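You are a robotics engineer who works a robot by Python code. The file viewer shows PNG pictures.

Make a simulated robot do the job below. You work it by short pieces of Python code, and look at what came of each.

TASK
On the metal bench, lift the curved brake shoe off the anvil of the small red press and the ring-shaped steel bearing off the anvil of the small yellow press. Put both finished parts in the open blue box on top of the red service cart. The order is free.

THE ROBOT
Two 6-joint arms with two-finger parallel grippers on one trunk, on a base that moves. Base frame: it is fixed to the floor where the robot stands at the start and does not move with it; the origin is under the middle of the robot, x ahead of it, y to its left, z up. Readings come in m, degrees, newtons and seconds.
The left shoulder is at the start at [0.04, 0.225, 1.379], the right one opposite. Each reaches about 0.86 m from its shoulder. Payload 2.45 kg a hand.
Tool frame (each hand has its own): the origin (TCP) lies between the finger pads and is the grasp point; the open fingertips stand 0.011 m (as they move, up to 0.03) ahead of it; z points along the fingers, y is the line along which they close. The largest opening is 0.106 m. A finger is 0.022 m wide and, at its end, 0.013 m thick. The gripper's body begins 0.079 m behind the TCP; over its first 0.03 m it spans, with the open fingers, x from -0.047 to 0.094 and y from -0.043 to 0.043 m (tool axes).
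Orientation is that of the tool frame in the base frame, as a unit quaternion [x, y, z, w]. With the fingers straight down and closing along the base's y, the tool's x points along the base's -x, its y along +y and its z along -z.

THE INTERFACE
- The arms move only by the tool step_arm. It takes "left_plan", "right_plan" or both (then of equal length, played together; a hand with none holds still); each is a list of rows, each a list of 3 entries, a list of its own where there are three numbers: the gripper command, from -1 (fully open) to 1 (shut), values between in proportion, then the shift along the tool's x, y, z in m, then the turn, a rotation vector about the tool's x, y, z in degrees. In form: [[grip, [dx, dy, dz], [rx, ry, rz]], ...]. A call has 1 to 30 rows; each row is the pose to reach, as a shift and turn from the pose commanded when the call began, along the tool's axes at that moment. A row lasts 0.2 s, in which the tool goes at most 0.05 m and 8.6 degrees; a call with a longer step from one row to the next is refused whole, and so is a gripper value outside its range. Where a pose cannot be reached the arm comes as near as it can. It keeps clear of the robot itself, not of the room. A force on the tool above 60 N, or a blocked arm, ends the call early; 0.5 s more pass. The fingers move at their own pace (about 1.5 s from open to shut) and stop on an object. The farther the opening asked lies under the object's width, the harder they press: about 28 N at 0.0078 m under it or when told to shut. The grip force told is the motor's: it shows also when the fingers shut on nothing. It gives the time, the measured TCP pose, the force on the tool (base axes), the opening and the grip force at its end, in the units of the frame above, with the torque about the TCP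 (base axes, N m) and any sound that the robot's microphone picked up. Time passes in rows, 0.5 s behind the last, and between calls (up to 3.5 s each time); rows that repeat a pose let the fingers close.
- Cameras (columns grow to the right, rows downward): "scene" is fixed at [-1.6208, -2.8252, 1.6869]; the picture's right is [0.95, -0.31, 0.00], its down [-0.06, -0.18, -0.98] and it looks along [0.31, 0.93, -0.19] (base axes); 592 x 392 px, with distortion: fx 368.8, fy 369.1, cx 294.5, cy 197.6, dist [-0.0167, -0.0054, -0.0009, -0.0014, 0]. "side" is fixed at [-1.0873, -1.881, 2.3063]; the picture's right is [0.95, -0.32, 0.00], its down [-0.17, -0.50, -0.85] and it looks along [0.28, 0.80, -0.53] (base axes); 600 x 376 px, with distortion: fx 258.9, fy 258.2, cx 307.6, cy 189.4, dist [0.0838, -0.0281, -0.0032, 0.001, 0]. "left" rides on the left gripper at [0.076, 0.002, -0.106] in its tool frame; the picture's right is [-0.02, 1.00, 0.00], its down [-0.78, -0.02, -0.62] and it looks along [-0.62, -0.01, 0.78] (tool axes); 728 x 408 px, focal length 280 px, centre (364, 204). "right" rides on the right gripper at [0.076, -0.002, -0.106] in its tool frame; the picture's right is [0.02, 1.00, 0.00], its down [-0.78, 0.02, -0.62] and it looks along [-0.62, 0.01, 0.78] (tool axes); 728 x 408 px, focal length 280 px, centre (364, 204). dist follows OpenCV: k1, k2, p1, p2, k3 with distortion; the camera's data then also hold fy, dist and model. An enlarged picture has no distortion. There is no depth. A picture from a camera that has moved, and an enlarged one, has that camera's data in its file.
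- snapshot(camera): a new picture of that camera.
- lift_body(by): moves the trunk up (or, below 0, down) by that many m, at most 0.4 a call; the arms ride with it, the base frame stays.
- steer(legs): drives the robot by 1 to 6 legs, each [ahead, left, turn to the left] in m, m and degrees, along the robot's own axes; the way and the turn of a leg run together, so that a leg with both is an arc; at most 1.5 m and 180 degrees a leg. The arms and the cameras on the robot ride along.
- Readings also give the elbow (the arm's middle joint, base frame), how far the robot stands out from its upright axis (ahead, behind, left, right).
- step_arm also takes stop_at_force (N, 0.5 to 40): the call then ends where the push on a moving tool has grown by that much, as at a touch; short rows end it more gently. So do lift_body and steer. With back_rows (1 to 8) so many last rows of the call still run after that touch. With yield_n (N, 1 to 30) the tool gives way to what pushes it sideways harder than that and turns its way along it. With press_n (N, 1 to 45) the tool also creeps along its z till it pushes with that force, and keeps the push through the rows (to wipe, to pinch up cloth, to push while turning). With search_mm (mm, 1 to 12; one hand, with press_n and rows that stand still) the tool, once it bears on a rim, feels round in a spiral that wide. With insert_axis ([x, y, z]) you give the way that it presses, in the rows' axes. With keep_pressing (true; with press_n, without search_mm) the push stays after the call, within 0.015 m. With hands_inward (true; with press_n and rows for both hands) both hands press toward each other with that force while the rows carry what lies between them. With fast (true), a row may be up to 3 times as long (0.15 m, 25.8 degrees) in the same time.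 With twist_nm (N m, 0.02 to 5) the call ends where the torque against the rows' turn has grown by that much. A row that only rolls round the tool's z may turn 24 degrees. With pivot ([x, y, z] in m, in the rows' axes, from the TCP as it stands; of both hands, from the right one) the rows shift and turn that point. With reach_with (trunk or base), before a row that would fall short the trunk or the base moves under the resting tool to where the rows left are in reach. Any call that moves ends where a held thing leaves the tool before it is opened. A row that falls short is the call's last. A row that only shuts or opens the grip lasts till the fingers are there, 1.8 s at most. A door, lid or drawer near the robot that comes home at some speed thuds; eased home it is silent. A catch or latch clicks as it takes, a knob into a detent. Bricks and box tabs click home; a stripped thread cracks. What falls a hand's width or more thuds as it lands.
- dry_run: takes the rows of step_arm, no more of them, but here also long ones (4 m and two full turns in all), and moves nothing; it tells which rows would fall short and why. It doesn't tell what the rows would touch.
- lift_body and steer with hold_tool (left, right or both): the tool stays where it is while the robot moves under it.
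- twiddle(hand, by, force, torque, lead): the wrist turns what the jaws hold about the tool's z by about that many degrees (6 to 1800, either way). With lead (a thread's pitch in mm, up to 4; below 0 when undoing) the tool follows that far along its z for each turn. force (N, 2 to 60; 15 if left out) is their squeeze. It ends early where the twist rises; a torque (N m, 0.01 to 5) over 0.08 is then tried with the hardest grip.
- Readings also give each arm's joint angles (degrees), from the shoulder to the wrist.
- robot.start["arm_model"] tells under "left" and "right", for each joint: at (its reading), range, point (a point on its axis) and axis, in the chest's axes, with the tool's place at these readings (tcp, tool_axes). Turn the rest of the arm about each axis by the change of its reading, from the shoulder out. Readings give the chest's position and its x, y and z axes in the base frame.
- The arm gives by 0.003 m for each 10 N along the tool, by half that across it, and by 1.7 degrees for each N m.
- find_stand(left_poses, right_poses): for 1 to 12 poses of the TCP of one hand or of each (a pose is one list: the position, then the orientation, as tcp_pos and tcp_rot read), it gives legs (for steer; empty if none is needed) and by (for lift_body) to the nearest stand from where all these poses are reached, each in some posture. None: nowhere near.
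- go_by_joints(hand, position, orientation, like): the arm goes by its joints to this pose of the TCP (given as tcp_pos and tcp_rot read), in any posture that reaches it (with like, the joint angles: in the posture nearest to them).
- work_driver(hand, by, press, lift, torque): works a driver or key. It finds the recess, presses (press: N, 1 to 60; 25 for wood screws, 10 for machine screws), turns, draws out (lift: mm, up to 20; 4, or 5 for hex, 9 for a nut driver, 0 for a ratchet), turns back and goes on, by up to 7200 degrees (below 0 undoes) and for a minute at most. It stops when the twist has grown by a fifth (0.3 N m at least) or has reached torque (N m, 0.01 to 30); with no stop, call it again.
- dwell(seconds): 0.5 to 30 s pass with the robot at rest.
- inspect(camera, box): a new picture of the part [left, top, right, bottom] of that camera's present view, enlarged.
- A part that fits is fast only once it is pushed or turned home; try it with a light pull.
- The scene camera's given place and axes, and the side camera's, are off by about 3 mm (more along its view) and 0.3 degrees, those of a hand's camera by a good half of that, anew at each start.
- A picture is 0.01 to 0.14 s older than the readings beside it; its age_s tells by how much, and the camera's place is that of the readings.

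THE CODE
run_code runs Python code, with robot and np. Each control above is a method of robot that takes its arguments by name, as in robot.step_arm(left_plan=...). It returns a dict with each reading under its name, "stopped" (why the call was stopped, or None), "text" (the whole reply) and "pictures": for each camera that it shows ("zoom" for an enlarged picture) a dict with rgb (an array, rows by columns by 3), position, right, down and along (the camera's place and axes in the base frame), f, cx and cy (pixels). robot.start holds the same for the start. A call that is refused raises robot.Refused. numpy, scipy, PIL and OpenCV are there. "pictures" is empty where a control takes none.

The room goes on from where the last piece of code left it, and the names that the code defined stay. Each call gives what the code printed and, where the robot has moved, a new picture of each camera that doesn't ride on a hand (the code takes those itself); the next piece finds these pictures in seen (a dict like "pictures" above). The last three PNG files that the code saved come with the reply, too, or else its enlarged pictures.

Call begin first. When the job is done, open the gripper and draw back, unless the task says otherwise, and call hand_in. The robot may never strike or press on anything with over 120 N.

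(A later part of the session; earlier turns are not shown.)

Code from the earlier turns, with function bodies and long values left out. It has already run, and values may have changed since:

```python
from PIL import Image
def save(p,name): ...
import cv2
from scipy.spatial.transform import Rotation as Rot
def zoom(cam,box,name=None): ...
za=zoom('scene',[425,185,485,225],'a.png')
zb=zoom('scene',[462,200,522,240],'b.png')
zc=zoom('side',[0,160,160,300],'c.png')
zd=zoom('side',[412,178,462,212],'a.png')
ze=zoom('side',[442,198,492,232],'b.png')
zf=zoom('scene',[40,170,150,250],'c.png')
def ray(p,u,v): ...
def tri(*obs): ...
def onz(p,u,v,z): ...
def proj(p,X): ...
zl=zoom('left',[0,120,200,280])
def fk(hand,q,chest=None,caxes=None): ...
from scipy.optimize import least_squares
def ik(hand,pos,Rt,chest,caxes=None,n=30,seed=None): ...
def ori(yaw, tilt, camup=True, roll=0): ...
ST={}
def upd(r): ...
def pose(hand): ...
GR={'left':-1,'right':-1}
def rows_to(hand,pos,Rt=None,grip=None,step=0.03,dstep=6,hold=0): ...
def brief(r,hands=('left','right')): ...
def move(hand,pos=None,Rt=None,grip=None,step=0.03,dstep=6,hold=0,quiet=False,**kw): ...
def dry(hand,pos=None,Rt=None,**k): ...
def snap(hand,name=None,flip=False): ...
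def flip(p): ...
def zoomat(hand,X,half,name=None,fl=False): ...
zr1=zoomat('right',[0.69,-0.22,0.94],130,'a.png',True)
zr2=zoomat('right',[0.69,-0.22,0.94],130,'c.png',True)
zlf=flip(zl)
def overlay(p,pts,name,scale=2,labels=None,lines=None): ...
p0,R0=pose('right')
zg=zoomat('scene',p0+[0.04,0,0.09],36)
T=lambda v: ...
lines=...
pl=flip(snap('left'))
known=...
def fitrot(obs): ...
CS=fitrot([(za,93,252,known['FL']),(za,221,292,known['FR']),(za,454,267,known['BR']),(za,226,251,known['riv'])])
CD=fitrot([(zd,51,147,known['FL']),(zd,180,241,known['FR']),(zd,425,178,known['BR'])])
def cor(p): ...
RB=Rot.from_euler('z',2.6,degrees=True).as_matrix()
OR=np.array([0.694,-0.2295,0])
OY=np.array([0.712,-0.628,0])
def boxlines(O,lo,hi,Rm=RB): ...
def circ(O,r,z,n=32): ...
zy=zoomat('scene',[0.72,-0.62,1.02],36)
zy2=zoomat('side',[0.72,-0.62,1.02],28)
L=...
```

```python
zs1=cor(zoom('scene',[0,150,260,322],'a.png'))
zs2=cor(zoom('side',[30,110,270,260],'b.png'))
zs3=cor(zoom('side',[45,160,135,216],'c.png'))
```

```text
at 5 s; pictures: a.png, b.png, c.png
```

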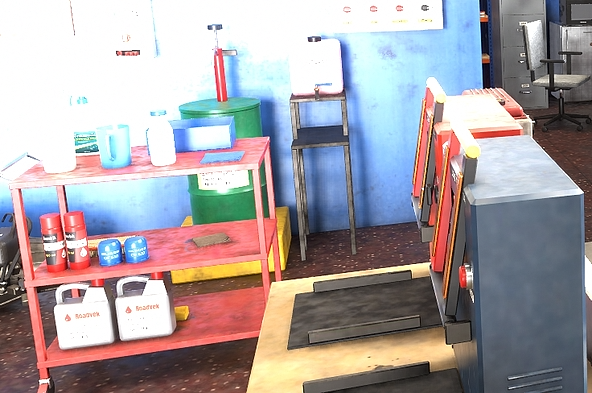

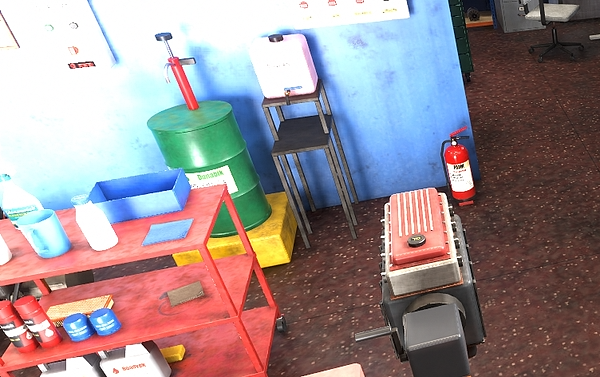

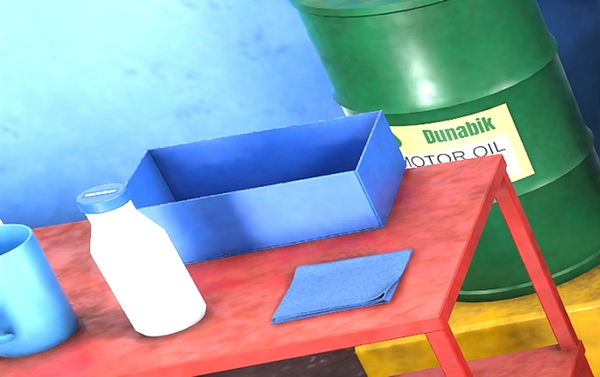

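```python
zfc=cor(zf)
print('box FR top',tri((zfc,327,151),(zs3,382,110)))
print('box NR top',tri((zfc,318,170),(zs3,355,171)))
print('box NR bot',tri((zfc,321,221),(zs3,384,227)))
for n,u,v in [('box FL top',149,150),('FR',382,110),('NR',355,171),('Nmid',135,208)]: print(n,onz(zs3,u,v,0.952))
print('box NL',onz(zfc,136,183,0.952))
print('cart NR',tri((zfc,380,255),(zs3,440,319)),'FR',tri((zfc,404,196),(zs3,503,154)))
print('cart NL',onz(cor(zc),0,178,0.85))
print('stool legs',onz(zs2,308,247,0),onz(zs2,355,238,0),onz(zs1,304,260,0),onz(zs1,354,254,0))
print('pallet',onz(zs2,290,262,0),onz(zs2,297,225,0))
print('wall foot',onz(zs2,380,197,0),onz(zs2,480,180,0),'exting',onz(zs2,464,201,0))
print('engine top far right',tri((zs1,502,90),(zs2,435,189)))
for zz in (0.9,1.0,1.1):
    print(zz,'engine',[onz(zs2,u,v,zz)[:2].tolist() for u,v in[(390,196),(435,189),(392,262),(444,252),(357,337),(484,335)]])
sd=cor(robot.start['pictures']['side']);sc=cor(robot.start['pictures']['scene'])
print('table corner',tri((sd,313,265),(sc,333,248)))
print('table corner2',tri((sd,221,292),(sc,258,258)))
zs4=cor(zoom('side',[150,170,300,320],'a.png'))
zs5=cor(zoom('scene',[160,170,360,302],'b.png'))
```

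```text
box FR top (array([-2.2946,  1.0972,  0.9577]), [0.0023, 0.0023])
box NR top (array([-2.2781,  0.8944,  0.9597]), [0.0025, 0.0025])
box NR bot (array([-2.2825,  0.9071,  0.8566]), [0.0048, 0.0048])
box FL top [-2.5911  1.0777  0.952 ]
FR [-2.2966  1.1063  0.952 ]
NR [-2.2815  0.9068  0.952 ]
Nmid [-2.5464  0.8903  0.952 ]
box NL [-2.5879  0.922   0.952 ]
cart NR (array([-2.1433,  0.6154,  0.8529]), [0.0035, 0.0035]) FR (array([-2.162 ,  1.0916,  0.8567]), [0.0033, 0.0033])
cart NL [-2.9441  0.6081  0.85  ]
stool legs [-2.1573  1.8334  0.    ] [-1.8986  1.8427  0.    ] [-2.1566  1.8493  0.    ] [-1.9015  1.8587  0.    ]
pallet [-2.2364  1.7053  0.    ] [-2.2533  2.1137  0.    ]
wall foot [-1.775   2.3028  0.    ] [-1.1222  2.318   0.    ] exting [-1.2449  2.0671  0.    ]
engine top far right (array([-1.2554,  0.1831,  1.1668]), [0.0022, 0.0022])
0.9 engine [[-1.4682, 0.6652], [-1.2922, 0.6636], [-1.4479, 0.1889], [-1.2724, 0.191], [-1.5379, -0.1754], [-1.172, -0.292]]
1.0 engine [[-1.4411, 0.4841], [-1.2776, 0.4827], [-1.4222, 0.0417], [-1.2592, 0.0436], [-1.5059, -0.2967], [-1.166, -0.405]]
1.1 engine [[-1.414, 0.3031], [-1.2631, 0.3017], [-1.3966, -0.1055], [-1.246, -0.1037], [-1.4738, -0.418], [-1.16, -0.518]]
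table corner (array([-0.6358, -0.6859,  0.8832]), [0.0006, 0.0006])
table corner2 (array([-1.2079, -0.7669,  0.9283]), [0.0479, 0.0479])
at 5 s; pictures: a.png, b.png
```

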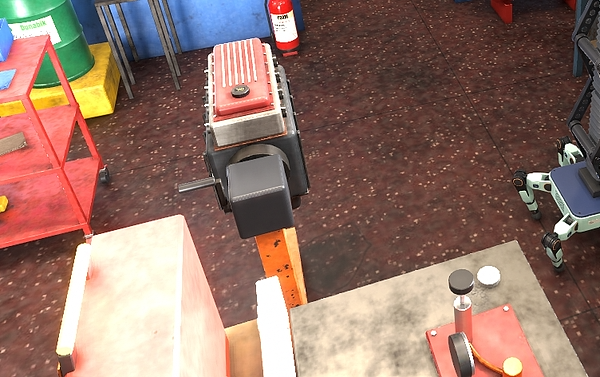

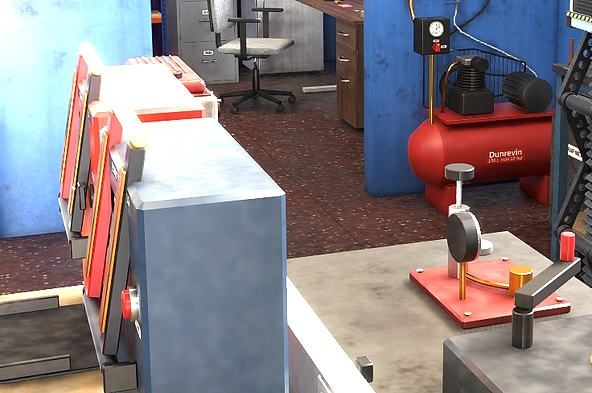

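```python
r=upd(robot.steer(legs=[[-0.15,0,0]]));brief(r);print(r['text'][:300])
ch=np.array(ST['chest position'])
for hand,p,t in [('right',[0.35,-0.225,1.08],35),('left',[0.35,0.225,1.08],45)]:
    print(hand,ik(hand,np.array(p),ori(0,t,False),ch,n=10))
```

```text
stopped: None t 8.0
left [0.3645, 0.2247, 1.1786] [0.0, 1.0, 0.0, -0.001] F [0.4, -1.0, -0.4] M [0.03, 0.04, -0.02] open 0.1062 gf 0.0 q [139.1, -0.1, 0.0, 96.2, 0.1, -42.9, 0.0] elb [0.1284, 0.2249, 1.6056]
right [0.3667, -0.2529, 0.9812] [-0.098, 0.979, 0.025, 0.178] F [1.0, 0.3, -0.8] M [0.01, 0.01, 0.0] open 0.1061 gf 0.1 q [114.7, 9.1, 0.0, 102.6, 151.3, -8.5, -171.4] elb [0.1951, -0.2769, 1.4866]
base [-0.1497, 0.0036, -0.3] chest [-0.1477, 0.0003, 1.38] out [0.56, 0.337, 0.389, 0.39]
time_s: 8.0
left_tcp_pos: [0.3645, 0.2247, 1.1786]
left_tcp_rot: [0.0, 1.0, 0.0, -0.001]
left_contact_force: [0.4, -1.0, -0.4]
left_moment: [0.03, 0.04, -0.02]
left_opening: 0.1062
left_grip_force: 0.0
left_joint angles: [139.1, -0.1, 0.0, 96.2, 0.1, -42.9, 0.0]
left_elbow: [0.1284, 0.2249, 1.6056]

right [array([ 1.208e+02,  1.000e-01,  0.000e+00,  1.289e+02, -1.000e-01,
        6.320e+01, -1.000e-01])]
left [array([ 1.264e+02, -1.000e-01,  0.000e+00,  1.274e+02,  0.000e+00,
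        4.600e+01,  1.000e-01])]
at 8 s; pictures: scene, side
```

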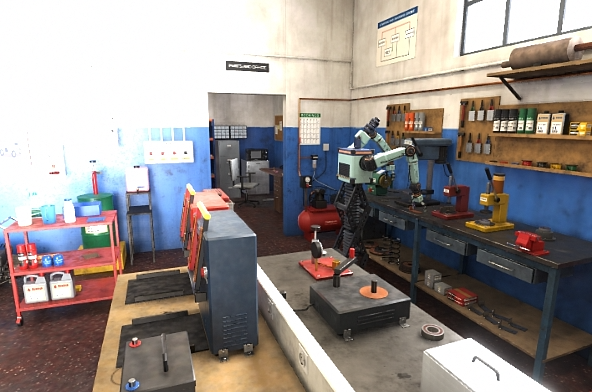

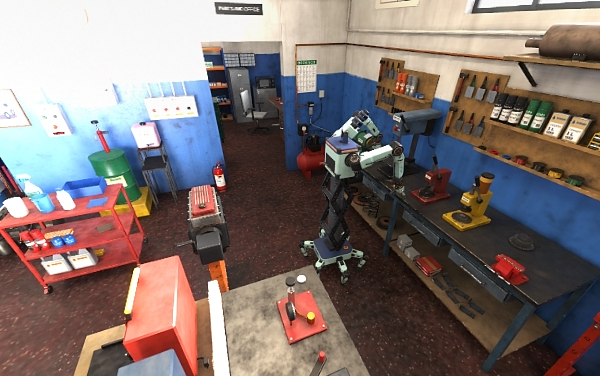

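```python
np.set_printoptions(suppress=True,precision=4,linewidth=160)
Q=lambda M:Rot.from_matrix(M).as_quat().tolist()
r=upd(robot.go_by_joints(hand='right',position=[0.35,-0.225,1.08],orientation=Q(ori(0,45,False)),like=[126,0,0,127,0,46,0]));brief(r,('right',))
r=upd(robot.go_by_joints(hand='left',position=[0.35,0.225,1.08],orientation=Q(ori(0,45,False)),like=[126,0,0,127,0,46,0]));brief(r)
```

```text
stopped: None t 12.6
right [0.3496, -0.2263, 1.0796] [0.0, 0.924, 0.001, 0.383] F [-0.4, 0.7, 0.7] M [0.0, 0.0, -0.03] open 0.1061 gf 0.1 q [126.6, 0.3, 0.0, 127.2, -0.1, 45.6, -0.2] elb [0.169, -0.227, 1.5492]
base [-0.15, 0.0036, -0.3] chest [-0.1492, 0.0001, 1.3805] out [0.559, 0.337, 0.39, 0.39]
stopped: None t 15.7
left [0.3494, 0.2254, 1.0802] [0.0, 0.924, -0.002, 0.383] F [0.3, 0.3, -0.3] M [0.04, -0.04, -0.03] open 0.1062 gf 0.1 q [126.5, -0.2, 0.0, 127.1, -0.1, 45.6, 0.4] elb [0.1731, 0.2247, 1.5514]
right [0.3495, -0.2264, 1.0794] [0.0, 0.924, 0.001, 0.383] F [-0.1, 0.2, 0.3] M [0.03, -0.03, -0.02] open 0.1061 gf 0.0 q [126.6, 0.4, 0.0, 127.2, -0.1, 45.7, -0.2] elb [0.1712, -0.2276, 1.5482]
base [-0.15, 0.0036, -0.3] chest [-0.1492, 0.0002, 1.3805] out [0.515, 0.337, 0.39, 0.39]
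at 16 s; pictures: scene, side
```

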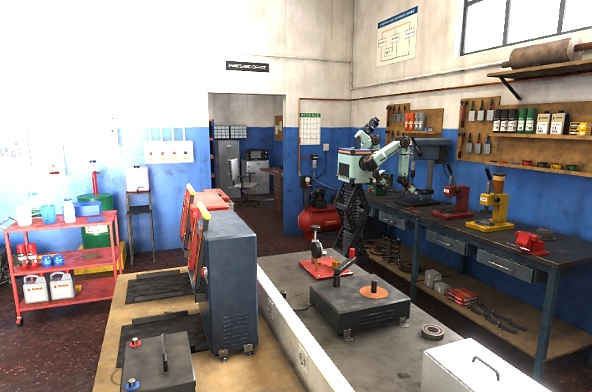

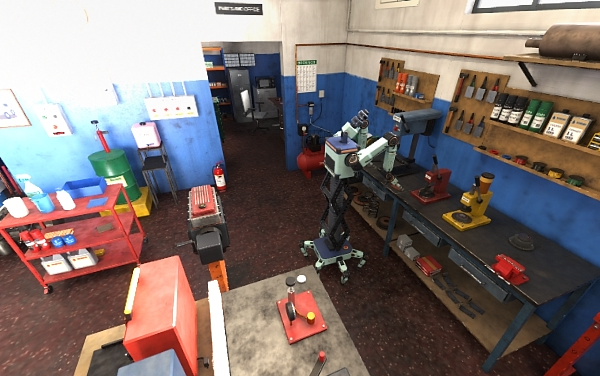

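```python
r=upd(robot.steer(legs=[[0.15,-0.45,0]]));brief(r)
pl=flip(snap('left'));pr=flip(snap('right'))
L=boxlines(OR,[-0.036,-0.042,1.072],[0.14,0.042,1.158])+boxlines(OR,[-0.1,-0.095,0.887],[0.21,0.095,0.918])+[circ(OR,0.021,1.0),circ(OR,0.075,0.924)]
LR=L
overlay(pl,[],'a.png',2,lines=LR)
OY=np.array([0.7135,-0.6265,0])
LY=boxlines(OY,[-0.036,-0.042,1.072],[0.14,0.042,1.158])+boxlines(OY,[-0.1,-0.095,0.887],[0.21,0.095,0.918])+[circ(OY,0.045,1.011),circ(OY,0.045,1.023),circ(OY,0.075,0.924),circ(OY,0.04,0.946)]
overlay(pr,[],'b.png',2,lines=LY)
```

```text
stopped: None t 22.6
left [0.5001, -0.2185, 1.0806] [0.002, 0.924, -0.002, 0.383] F [-0.8, -0.1, -0.2] M [0.0, 0.0, 0.02] open 0.1062 gf 0.1 q [126.5, -0.1, 0.0, 127.1, -0.1, 45.6, 0.3] elb [0.3196, -0.2175, 1.5472]
right [0.4972, -0.6693, 1.0806] [0.003, 0.923, 0.0, 0.384] F [-1.7, -0.4, -0.2] M [0.0, 0.01, 0.0] open 0.1061 gf 0.1 q [126.5, 0.3, 0.0, 127.3, 0.0, 45.8, -0.1] elb [0.3204, -0.666, 1.5492]
base [-0.0025, -0.4422, -0.3] chest [-0.0006, -0.4414, 1.3792] out [0.514, 0.353, 0.39, 0.39]
at 23 s; pictures: scene, side, a.png, b.png
```

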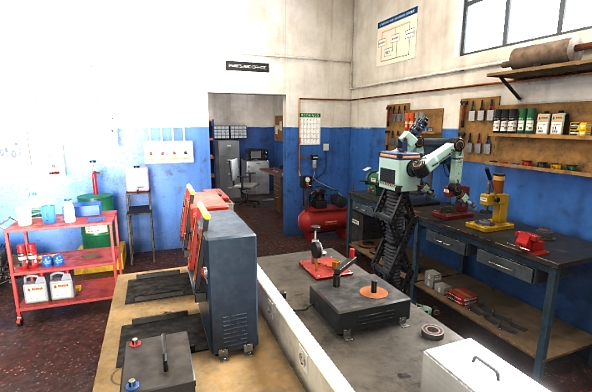

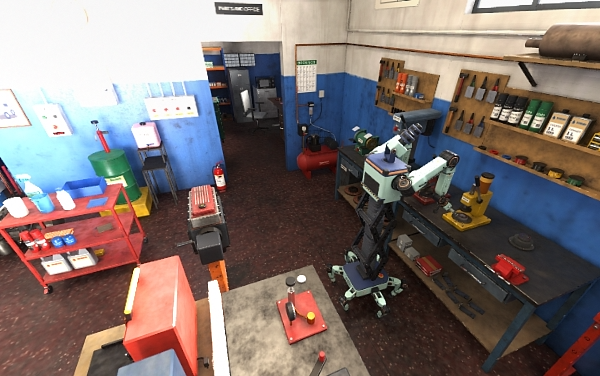

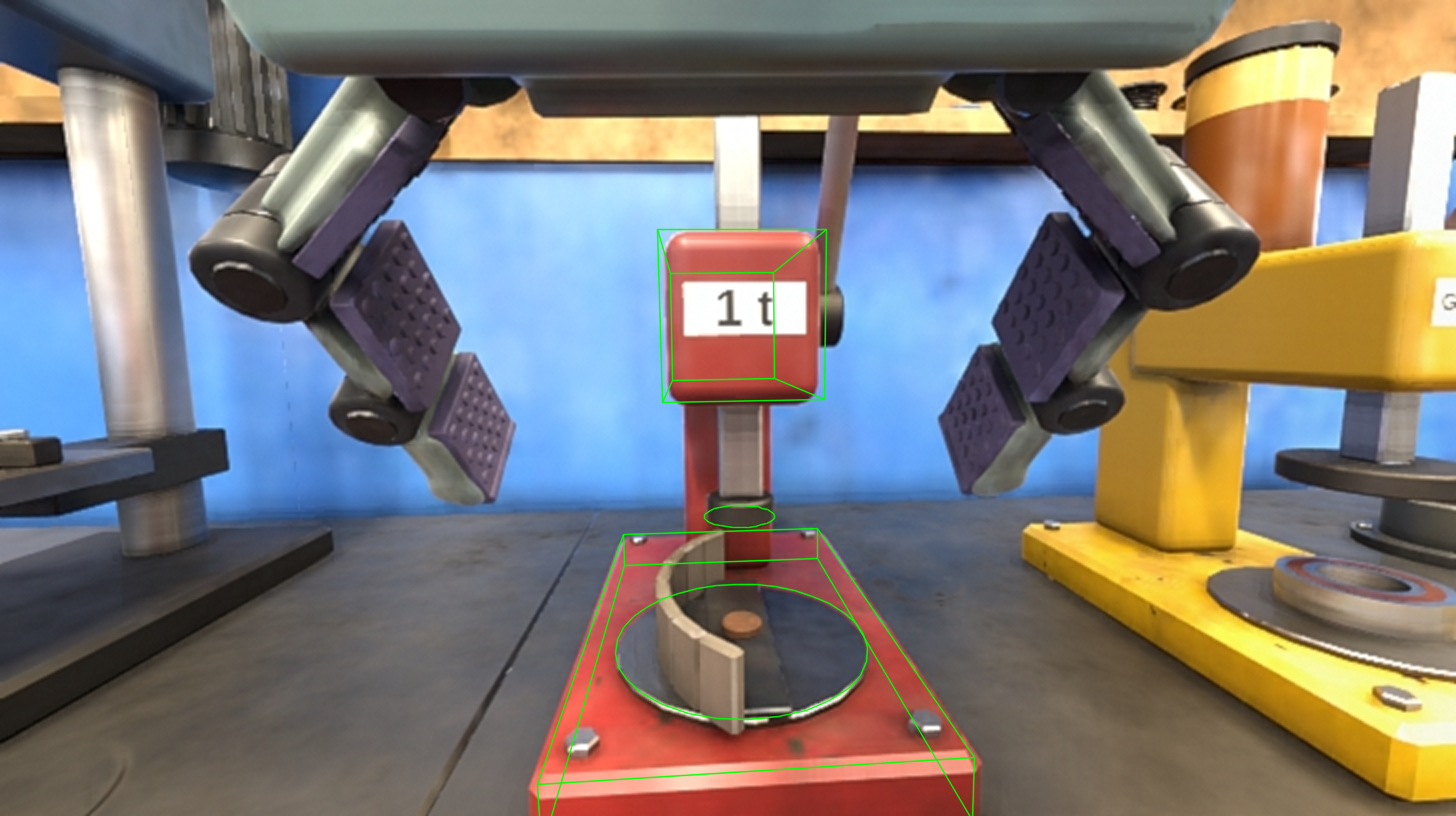

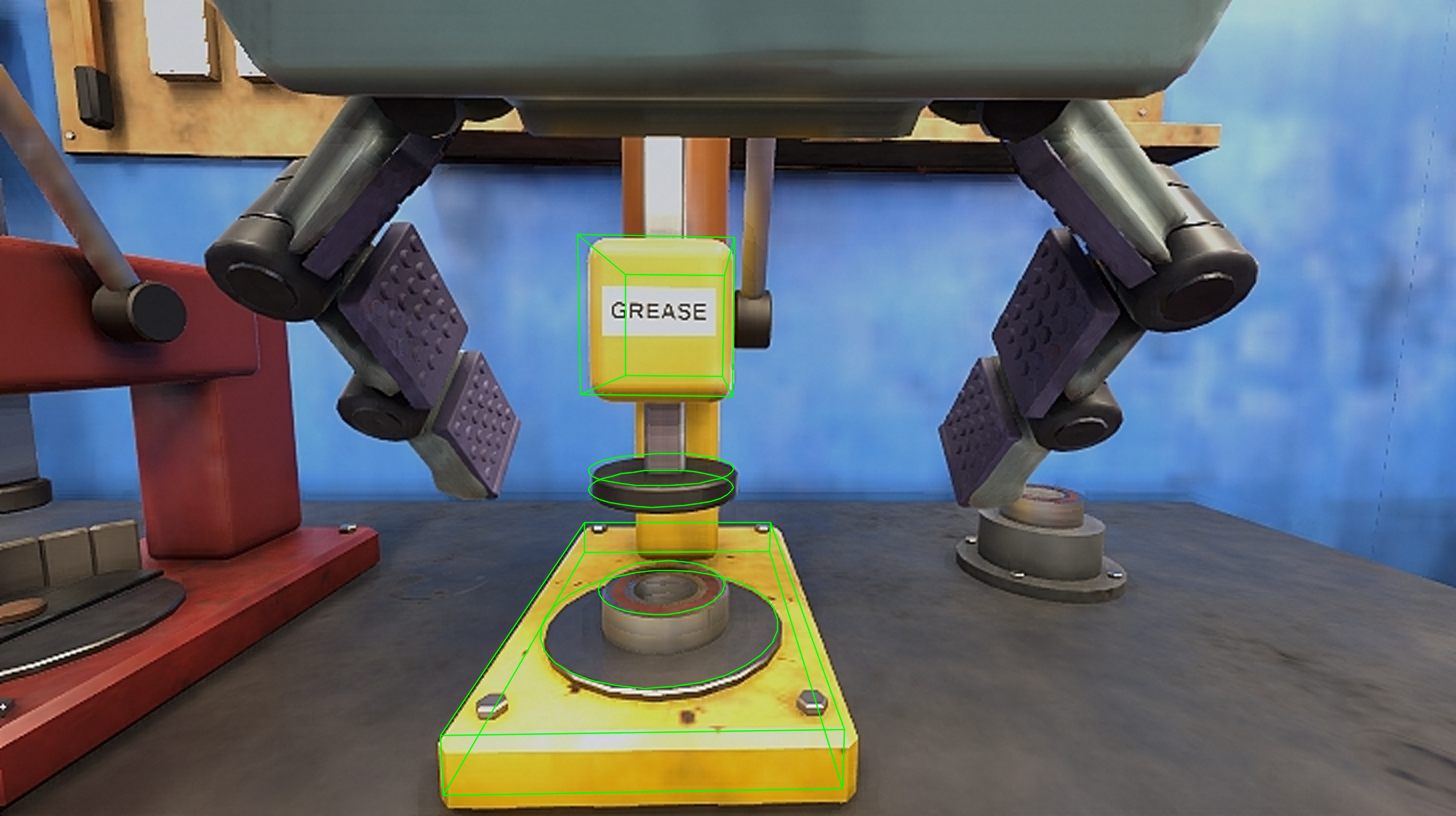

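```python
zl3=zoomat('left',[0.69,-0.215,0.95],85,None,True)
zr3=zoomat('right',[0.7135,-0.6265,0.95],85,None,True)
def shoe_pts(C,Rw,z,a0=2.6,half=52,n=8):
    return [np.array([C[0]+Rw*np.sin(np.radians(a-a0)),C[1]+Rw*np.cos(np.radians(a-a0)),z]) for a in np.linspace(-half,half,n+1)]
obsL=[(682,301),(627,277),(576,246),(533,214),(496,181),(471,150),(461,122),(459,98),(467,80)]
obsR=[(318,228),(283,204),(258,176),(254,152),(268,131),(291,114),(321,101),(356,91),(393,85)]
W=np.array([tri((zlf,*a),(zr2,*b))[0] for a,b in zip(obsL,obsR)]);print(W)
s=least_squares(lambda x:np.hypot(W[:,0]-x[0],W[:,1]-x[1])-x[2],[0.695,-0.28,0.1]);print(s.x,s.fun)
SC=s.x[:2];SR=s.x[2]
overlay(zl3,list(W),'a.png',2,lines=[shoe_pts(SC,SR,0.9655),shoe_pts(SC,SR,0.924)])
overlay(zr3,[],'b.png',2,lines=[circ(OY,0.04,0.945),circ(OY,0.04,0.924),circ(OY,0.0175,0.945),circ(OY,0.075,0.924)])
```

```text
[[ 0.6069 -0.2253  0.9658]
 [ 0.6226 -0.2099  0.965 ]
 [ 0.6418 -0.1957  0.9661]
 [ 0.6637 -0.187   0.9663]
 [ 0.6892 -0.1837  0.9655]
 [ 0.7143 -0.1854  0.9648]
 [ 0.7369 -0.1926  0.9651]
 [ 0.7577 -0.2038  0.9651]
 [ 0.7736 -0.2182  0.9652]]
[ 0.6934 -0.2931  0.1097] [ 0.0001 -0.0005  0.0004  0.0004 -0.0003 -0.0001 -0.0003  0.0003 -0.    ]
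at 23 s; pictures: a.png, b.png
```

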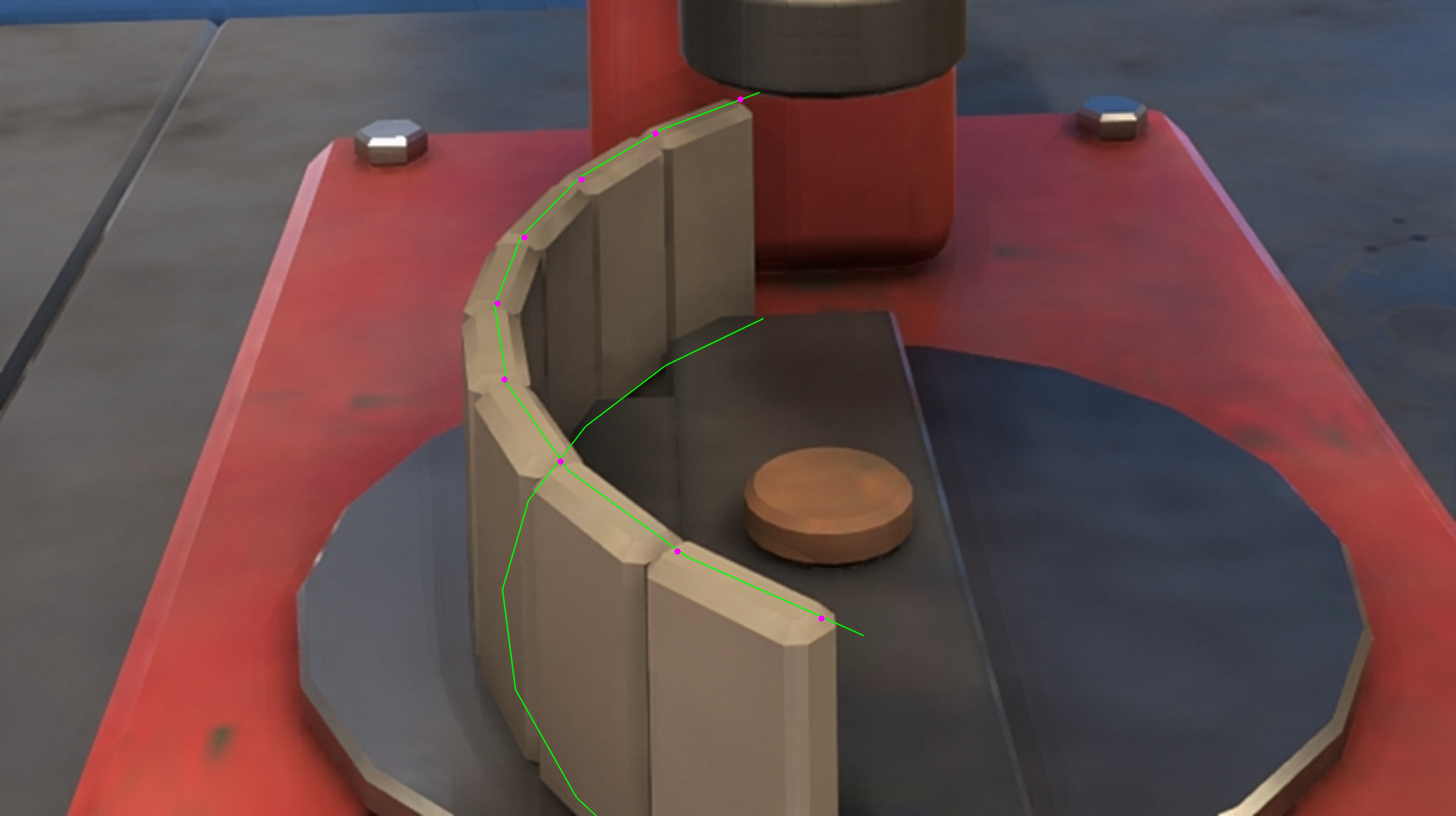

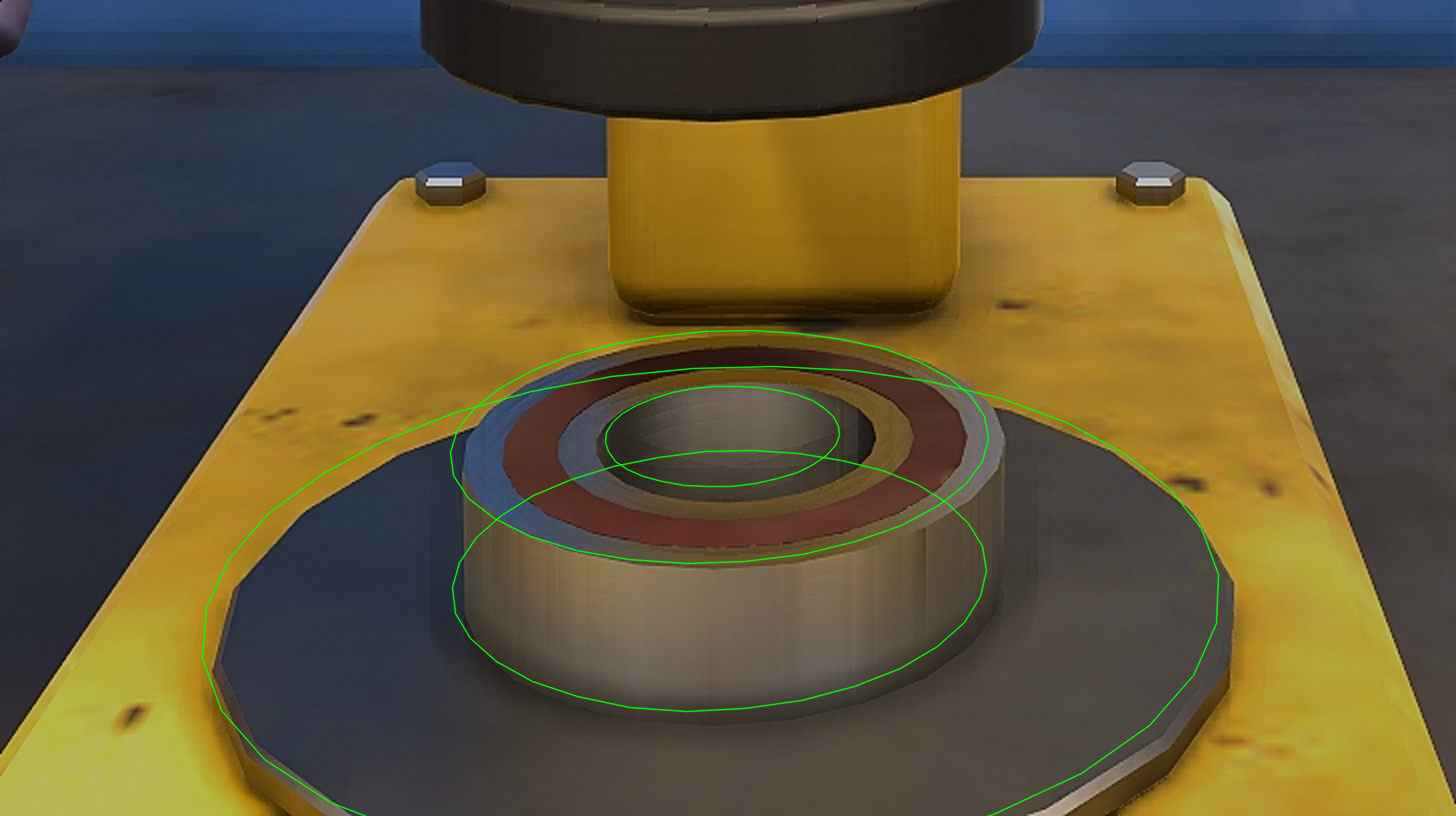

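```python
gopen=lambda w:float(np.clip(1-2*w/0.106,-1,1))
RS=ori(7.4,45,False);PS=np.array([0.668,-0.1864,0.964])
def dry(hand,pos=None,Rt=None,**k):
    r=robot.dry_run(**{hand+'_plan':rows_to(hand,pos,Rt,**k)});print('dry:',r['text']);return 'every row is in reach' in r['text']
P1=PS-0.07*RS[:,2]
assert dry('left',PS,RS)
r=move('left',P1,RS,grip=gopen(0.032),step=0.02,hold=3)
pl=flip(snap('left'))
overlay(pl,[PS,PS+0.03*RS[:,2]]+list(W),'a.png',2,lines=LR)
zz=cor(zoomat('scene',[0.66,-0.2,1.02],36,'b.png'))
```

```text
dry: every row is in reach
stopped: None t 25.1
left [0.6188, -0.1904, 1.0143] [-0.059, 0.923, 0.022, 0.38] F [0.1, 0.0, 0.7] M [0.0, 0.0, 0.02] open 0.0316 gf 0.1 q [110.4, 1.3, 0.0, 95.6, 9.2, 30.2, -3.7] elb [0.3563, -0.2091, 1.4638]
base [-0.0024, -0.4424, -0.3] chest [0.0006, -0.4399, 1.3797] out [0.649, 0.353, 0.39, 0.39]
at 25 s; pictures: scene, side, a.png, b.png
```

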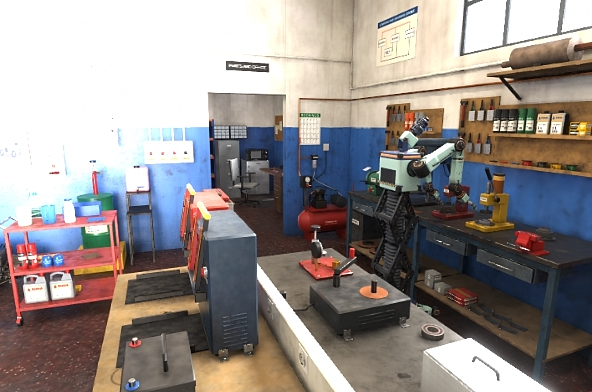

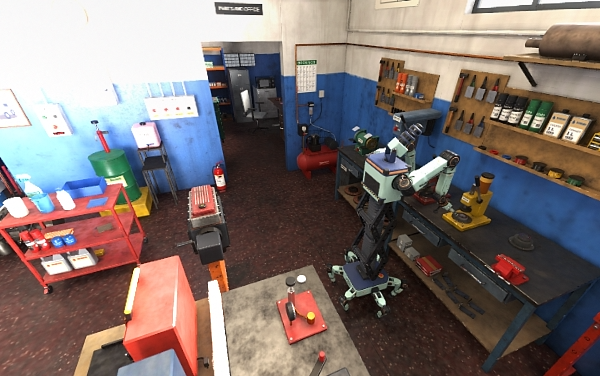

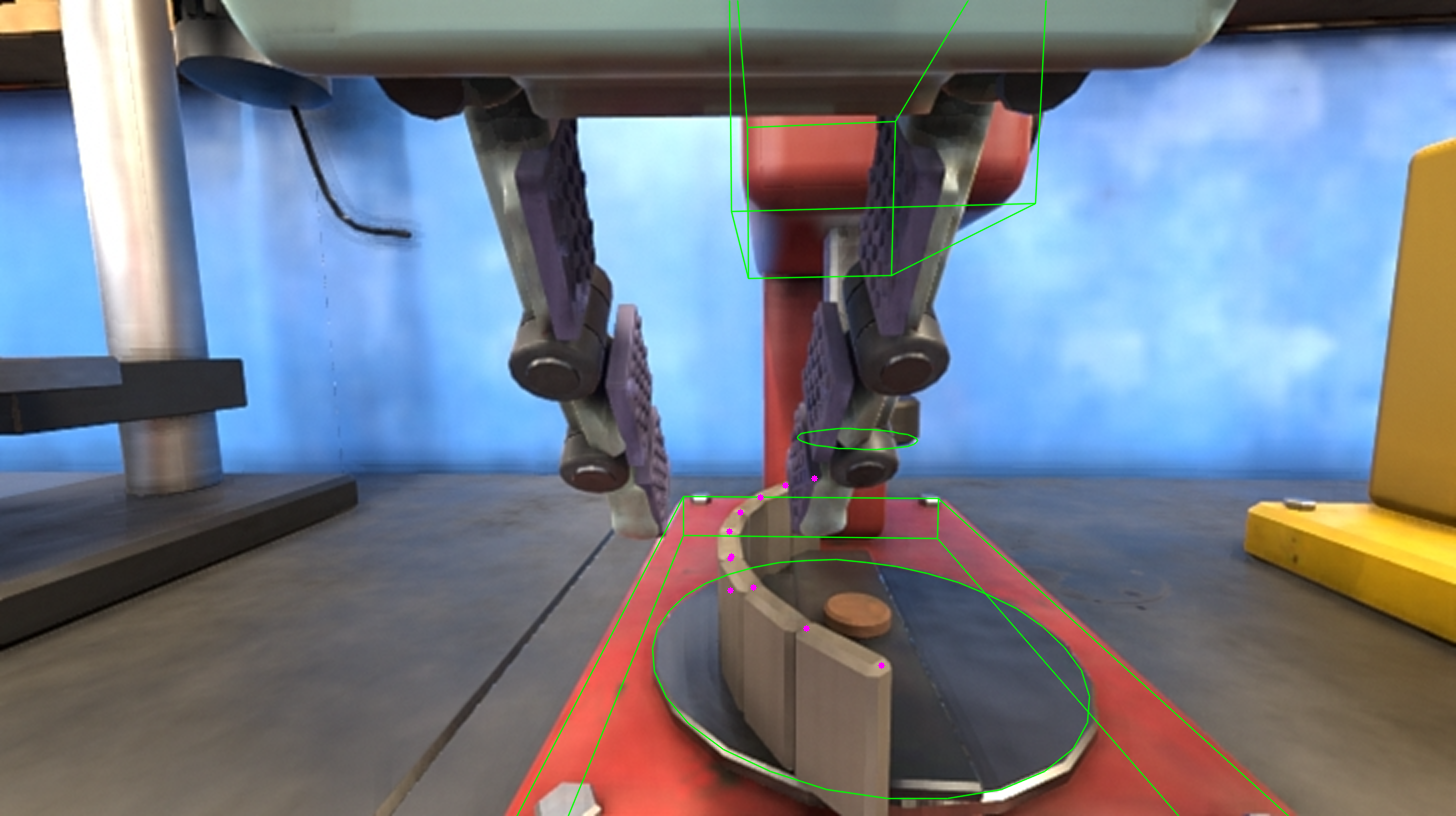

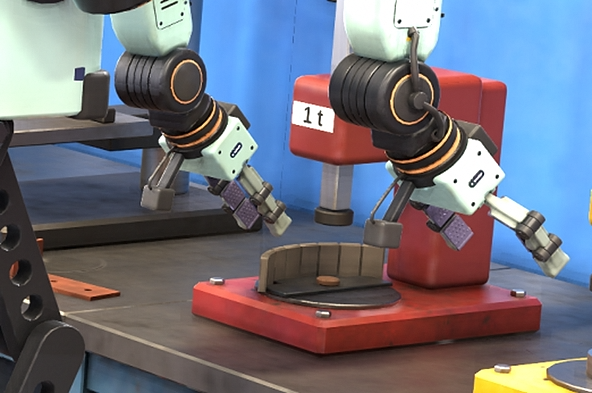

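```python
r=move('left',PS,RS,step=0.005,hold=2,stop_at_force=5)
pl=flip(snap('left'))
overlay(pl,[PS,PS+0.03*RS[:,2]]+list(W),'a.png',2)
zz=cor(zoomat('scene',[0.66,-0.2,1.02],36,'b.png'))
zz=cor(zoomat('side',[0.66,-0.2,1.02],28,'c.png'))
```

```text
stopped: None t 28.7
left [0.6691, -0.1889, 0.9631] [-0.057, 0.922, 0.026, 0.381] F [-0.6, -0.5, 0.2] M [0.01, 0.01, 0.01] open 0.0316 gf 0.1 q [97.9, 1.2, 0.0, 75.4, 12.4, 22.7, -7.3] elb [0.3693, -0.2098, 1.395]
base [-0.0024, -0.4424, -0.3] chest [0.0002, -0.4391, 1.3782] out [0.698, 0.353, 0.39, 0.39]
at 29 s; pictures: scene, side, a.png, b.png, c.png
```

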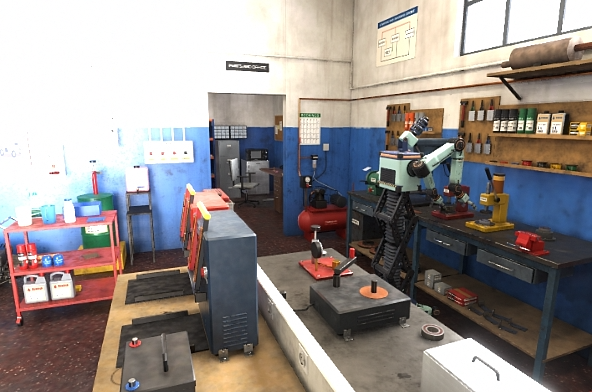

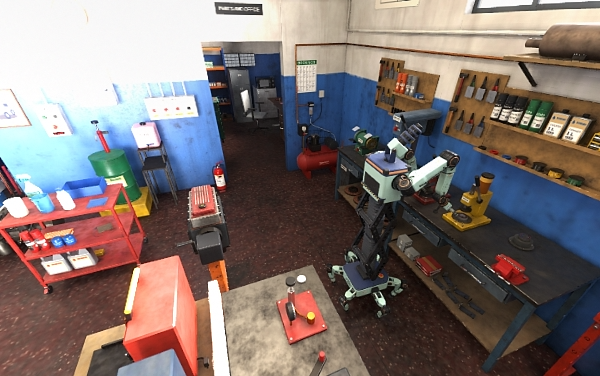

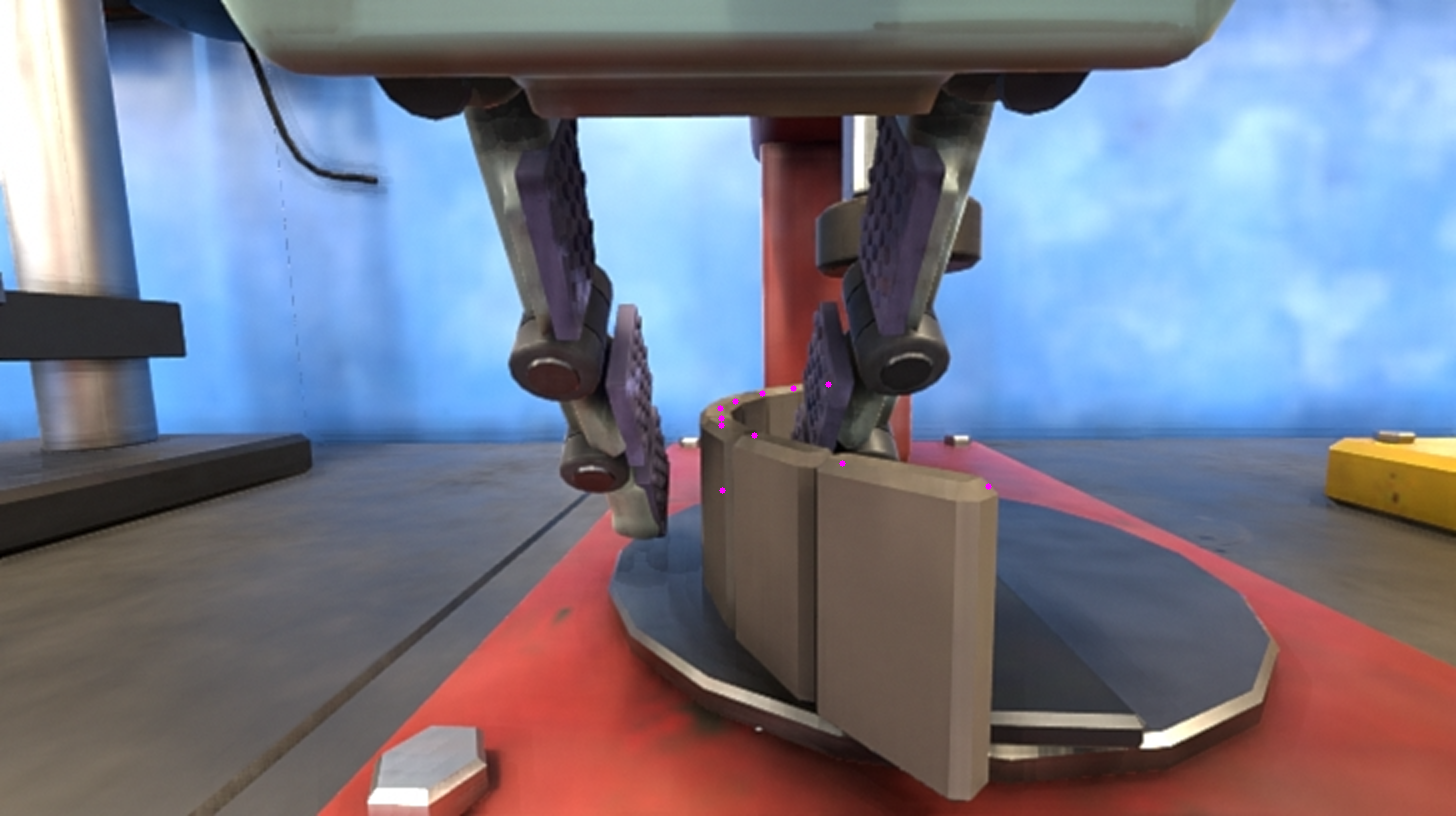

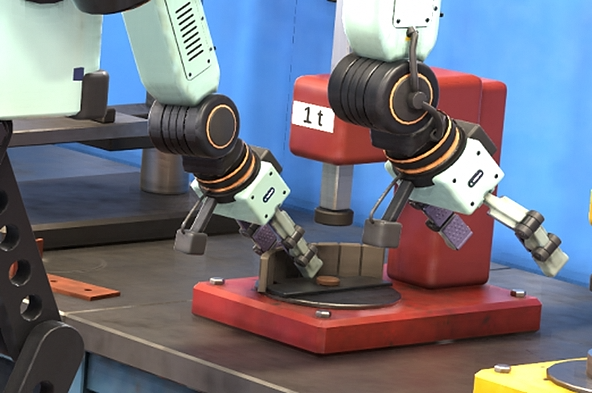

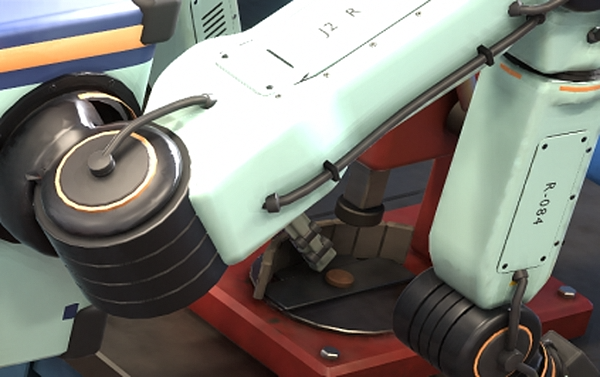

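```python
def rel(hand,d=(0,0,0),rv=(0,0,0),grip=None,n=1,hold=0,quiet=False,**kw):
    p0,R0=pose(hand)
    if grip is not None: GR[hand]=grip
    dl=R0.T@np.array(d,float);rl=R0.T@np.array(rv,float)
    rows=[[GR[hand],(dl*k/n).tolist(),(rl*k/n).tolist()] for k in range(1,n+1)]
    r=upd(robot.step_arm(**{hand+'_plan':rows+[rows[-1]]*hold},**kw))
    if not quiet: brief(r,(hand,))
    return r
r=rel('left',(0,0.0025,0),hold=1)
r=rel('left',grip=1,hold=4)
r=rel('left',(0,0,0.012),n=4,hold=4)
pl=flip(snap('left'));save(pl,'a.png')
zz=cor(zoomat('scene',[0.66,-0.2,0.98],28,'b.png'))
```

```text
stopped: None t 29.4
left [0.6684, -0.1856, 0.962] [-0.058, 0.922, 0.026, 0.381] F [0.2, -0.5, 0.0] M [0.0, 0.05, 0.01] open 0.0316 gf 0.1 q [97.9, 1.5, 0.0, 75.2, 12.0, 22.6, -7.1] elb [0.3669, -0.2077, 1.3961]
base [-0.0024, -0.4424, -0.3] chest [0.0004, -0.4389, 1.3782] out [0.699, 0.353, 0.39, 0.39]
stopped: None t 31.1
left [0.6684, -0.1855, 0.962] [-0.061, 0.922, 0.029, 0.382] F [0.2, 0.7, 0.7] M [0.12, 0.04, 0.0] open 0.0099 gf 28.3 q [97.9, 1.3, 0.0, 75.3, 13.6, 22.7, -8.2] elb [0.3682, -0.2092, 1.3952]
base [-0.0024, -0.4424, -0.3] chest [0.0009, -0.4396, 1.379] out [0.697, 0.353, 0.39, 0.39]
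stopped: None t 32.8
left [0.6689, -0.1846, 0.9743] [-0.062, 0.922, 0.03, 0.382] F [0.2, -0.3, -3.9] M [0.09, 0.09, -0.02] open 0.0099 gf 27.7 q [100.1, 1.4, 0.0, 77.4, 13.2, 22.8, -7.9] elb [0.3669, -0.2101, 1.4057]
base [-0.0024, -0.4424, -0.3] chest [0.0012, -0.4396, 1.379] out [0.697, 0.353, 0.39, 0.39]
at 33 s; pictures: scene, side, a.png, b.png
```

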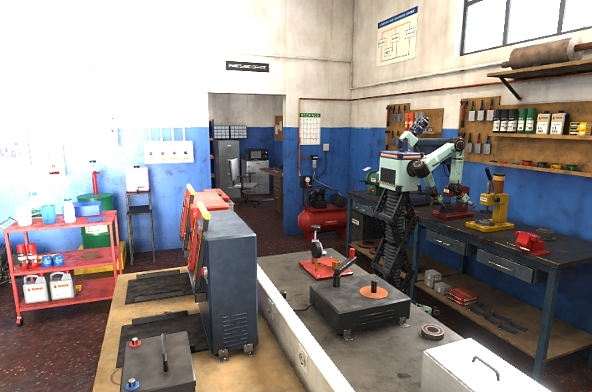

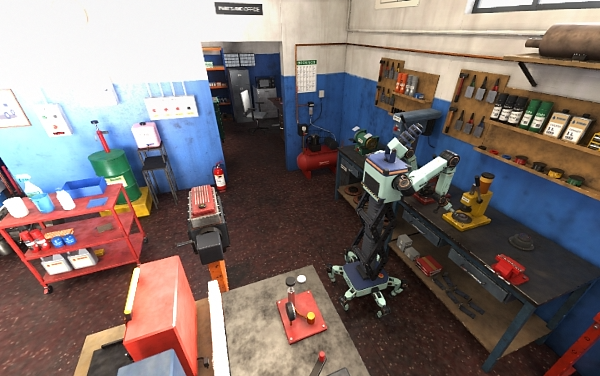

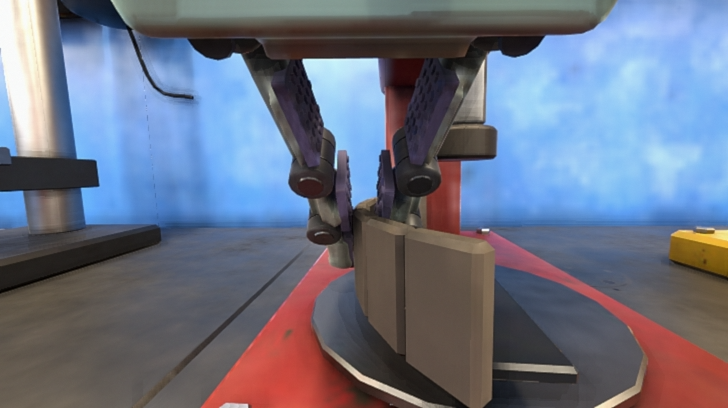

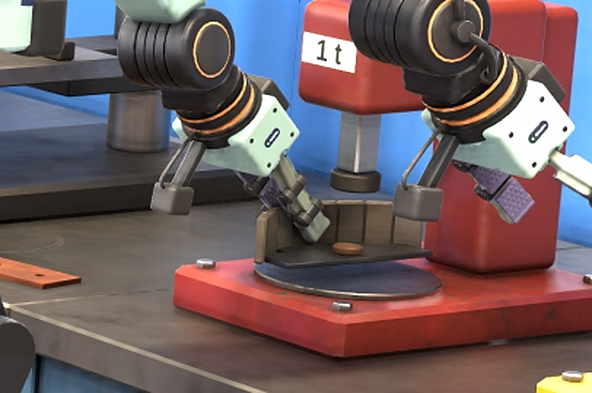

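```python
pl_hold=pl
pL0,RL0=pose('left')
r=rel('left',(-0.16,-0.005,0),n=14,hold=1)
r=rel('left',(-0.02,0,0.10),n=8,hold=3)
pl=flip(snap('left'));save(pl,'a.png')
zz=cor(zoomat('scene',[0.6,-0.3,1.02],45,'b.png'))
```

```text
stopped: None t 36.2
left [0.5097, -0.1903, 0.9731] [-0.062, 0.922, 0.03, 0.382] F [0.9, -0.5, -3.4] M [0.08, 0.09, 0.02] open 0.0099 gf 28.0 q [106.5, 1.2, 0.0, 113.0, 6.9, 51.7, 0.2] elb [0.3621, -0.2108, 1.4421]
base [-0.0024, -0.4424, -0.3] chest [0.0011, -0.4395, 1.379] out [0.537, 0.353, 0.39, 0.39]
stopped: None t 38.8
left [0.4894, -0.1883, 1.0746] [-0.062, 0.922, 0.03, 0.382] F [-0.9, -0.3, -4.7] M [0.09, 0.08, -0.02] open 0.0099 gf 27.9 q [125.6, 2.3, 0.0, 128.7, 7.5, 48.4, -1.7] elb [0.3227, -0.203, 1.5441]
base [-0.0024, -0.4424, -0.3] chest [0.0013, -0.4394, 1.379] out [0.518, 0.353, 0.39, 0.39]
at 39 s; pictures: scene, side, a.png, b.png
```

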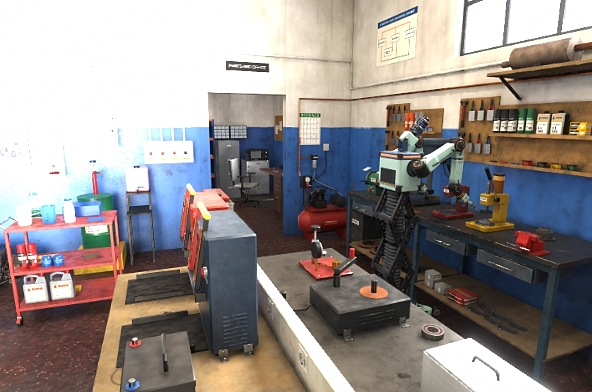

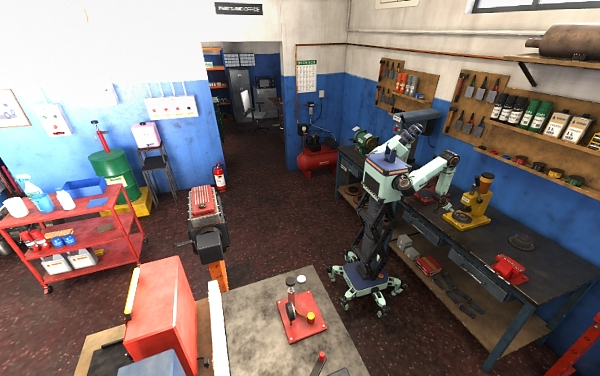

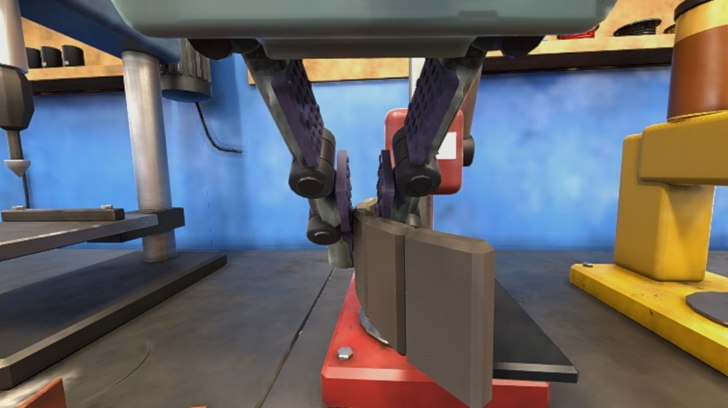

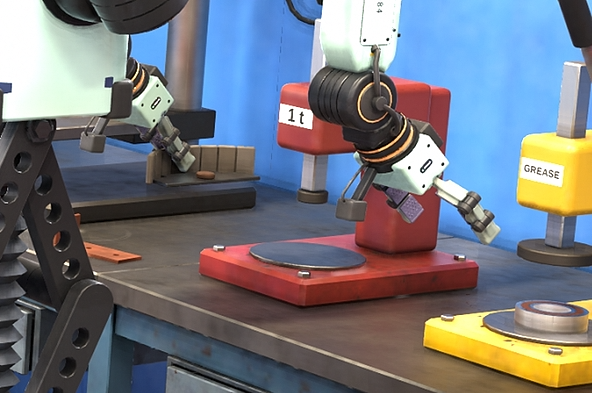

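```python
pr_open=flip(snap('right'));pR_open,RR_open=pose('right')
r=rel('right',grip=gopen(0.08),hold=3)
pr80=flip(snap('right'))
overlay(pr80,[],'a.png',2)
def on_tool_y(p,u,v,y,pp,RR):
    o,d=ray(p,u,v);o=RR.T@(o-pp);d=RR.T@d
    return (o+d*(y-o[1])/d[1]).round(4)
for u,v in [(521,423),(497,497),(445,430),(480,352)]:
    print(on_tool_y(pr_open,u/2,v/2,0.053,pR_open,RR_open))
```

```text
stopped: None t 40.2
right [0.4995, -0.6679, 1.079] [0.003, 0.924, -0.001, 0.383] F [-0.9, 0.1, -0.1] M [-0.02, 0.02, 0.02] open 0.0801 gf 0.0 q [126.5, 0.3, 0.0, 127.2, 0.0, 45.7, -0.1] elb [0.3204, -0.666, 1.5492]
base [-0.0024, -0.4424, -0.3] chest [0.0013, -0.4395, 1.379] out [0.523, 0.353, 0.39, 0.39]
[-0.0074  0.053   0.0077]
[0.014  0.053  0.0072]
[ 0.0157  0.053  -0.0213]
[-0.0053  0.053  -0.0203]
at 40 s; pictures: scene, side, a.png
```

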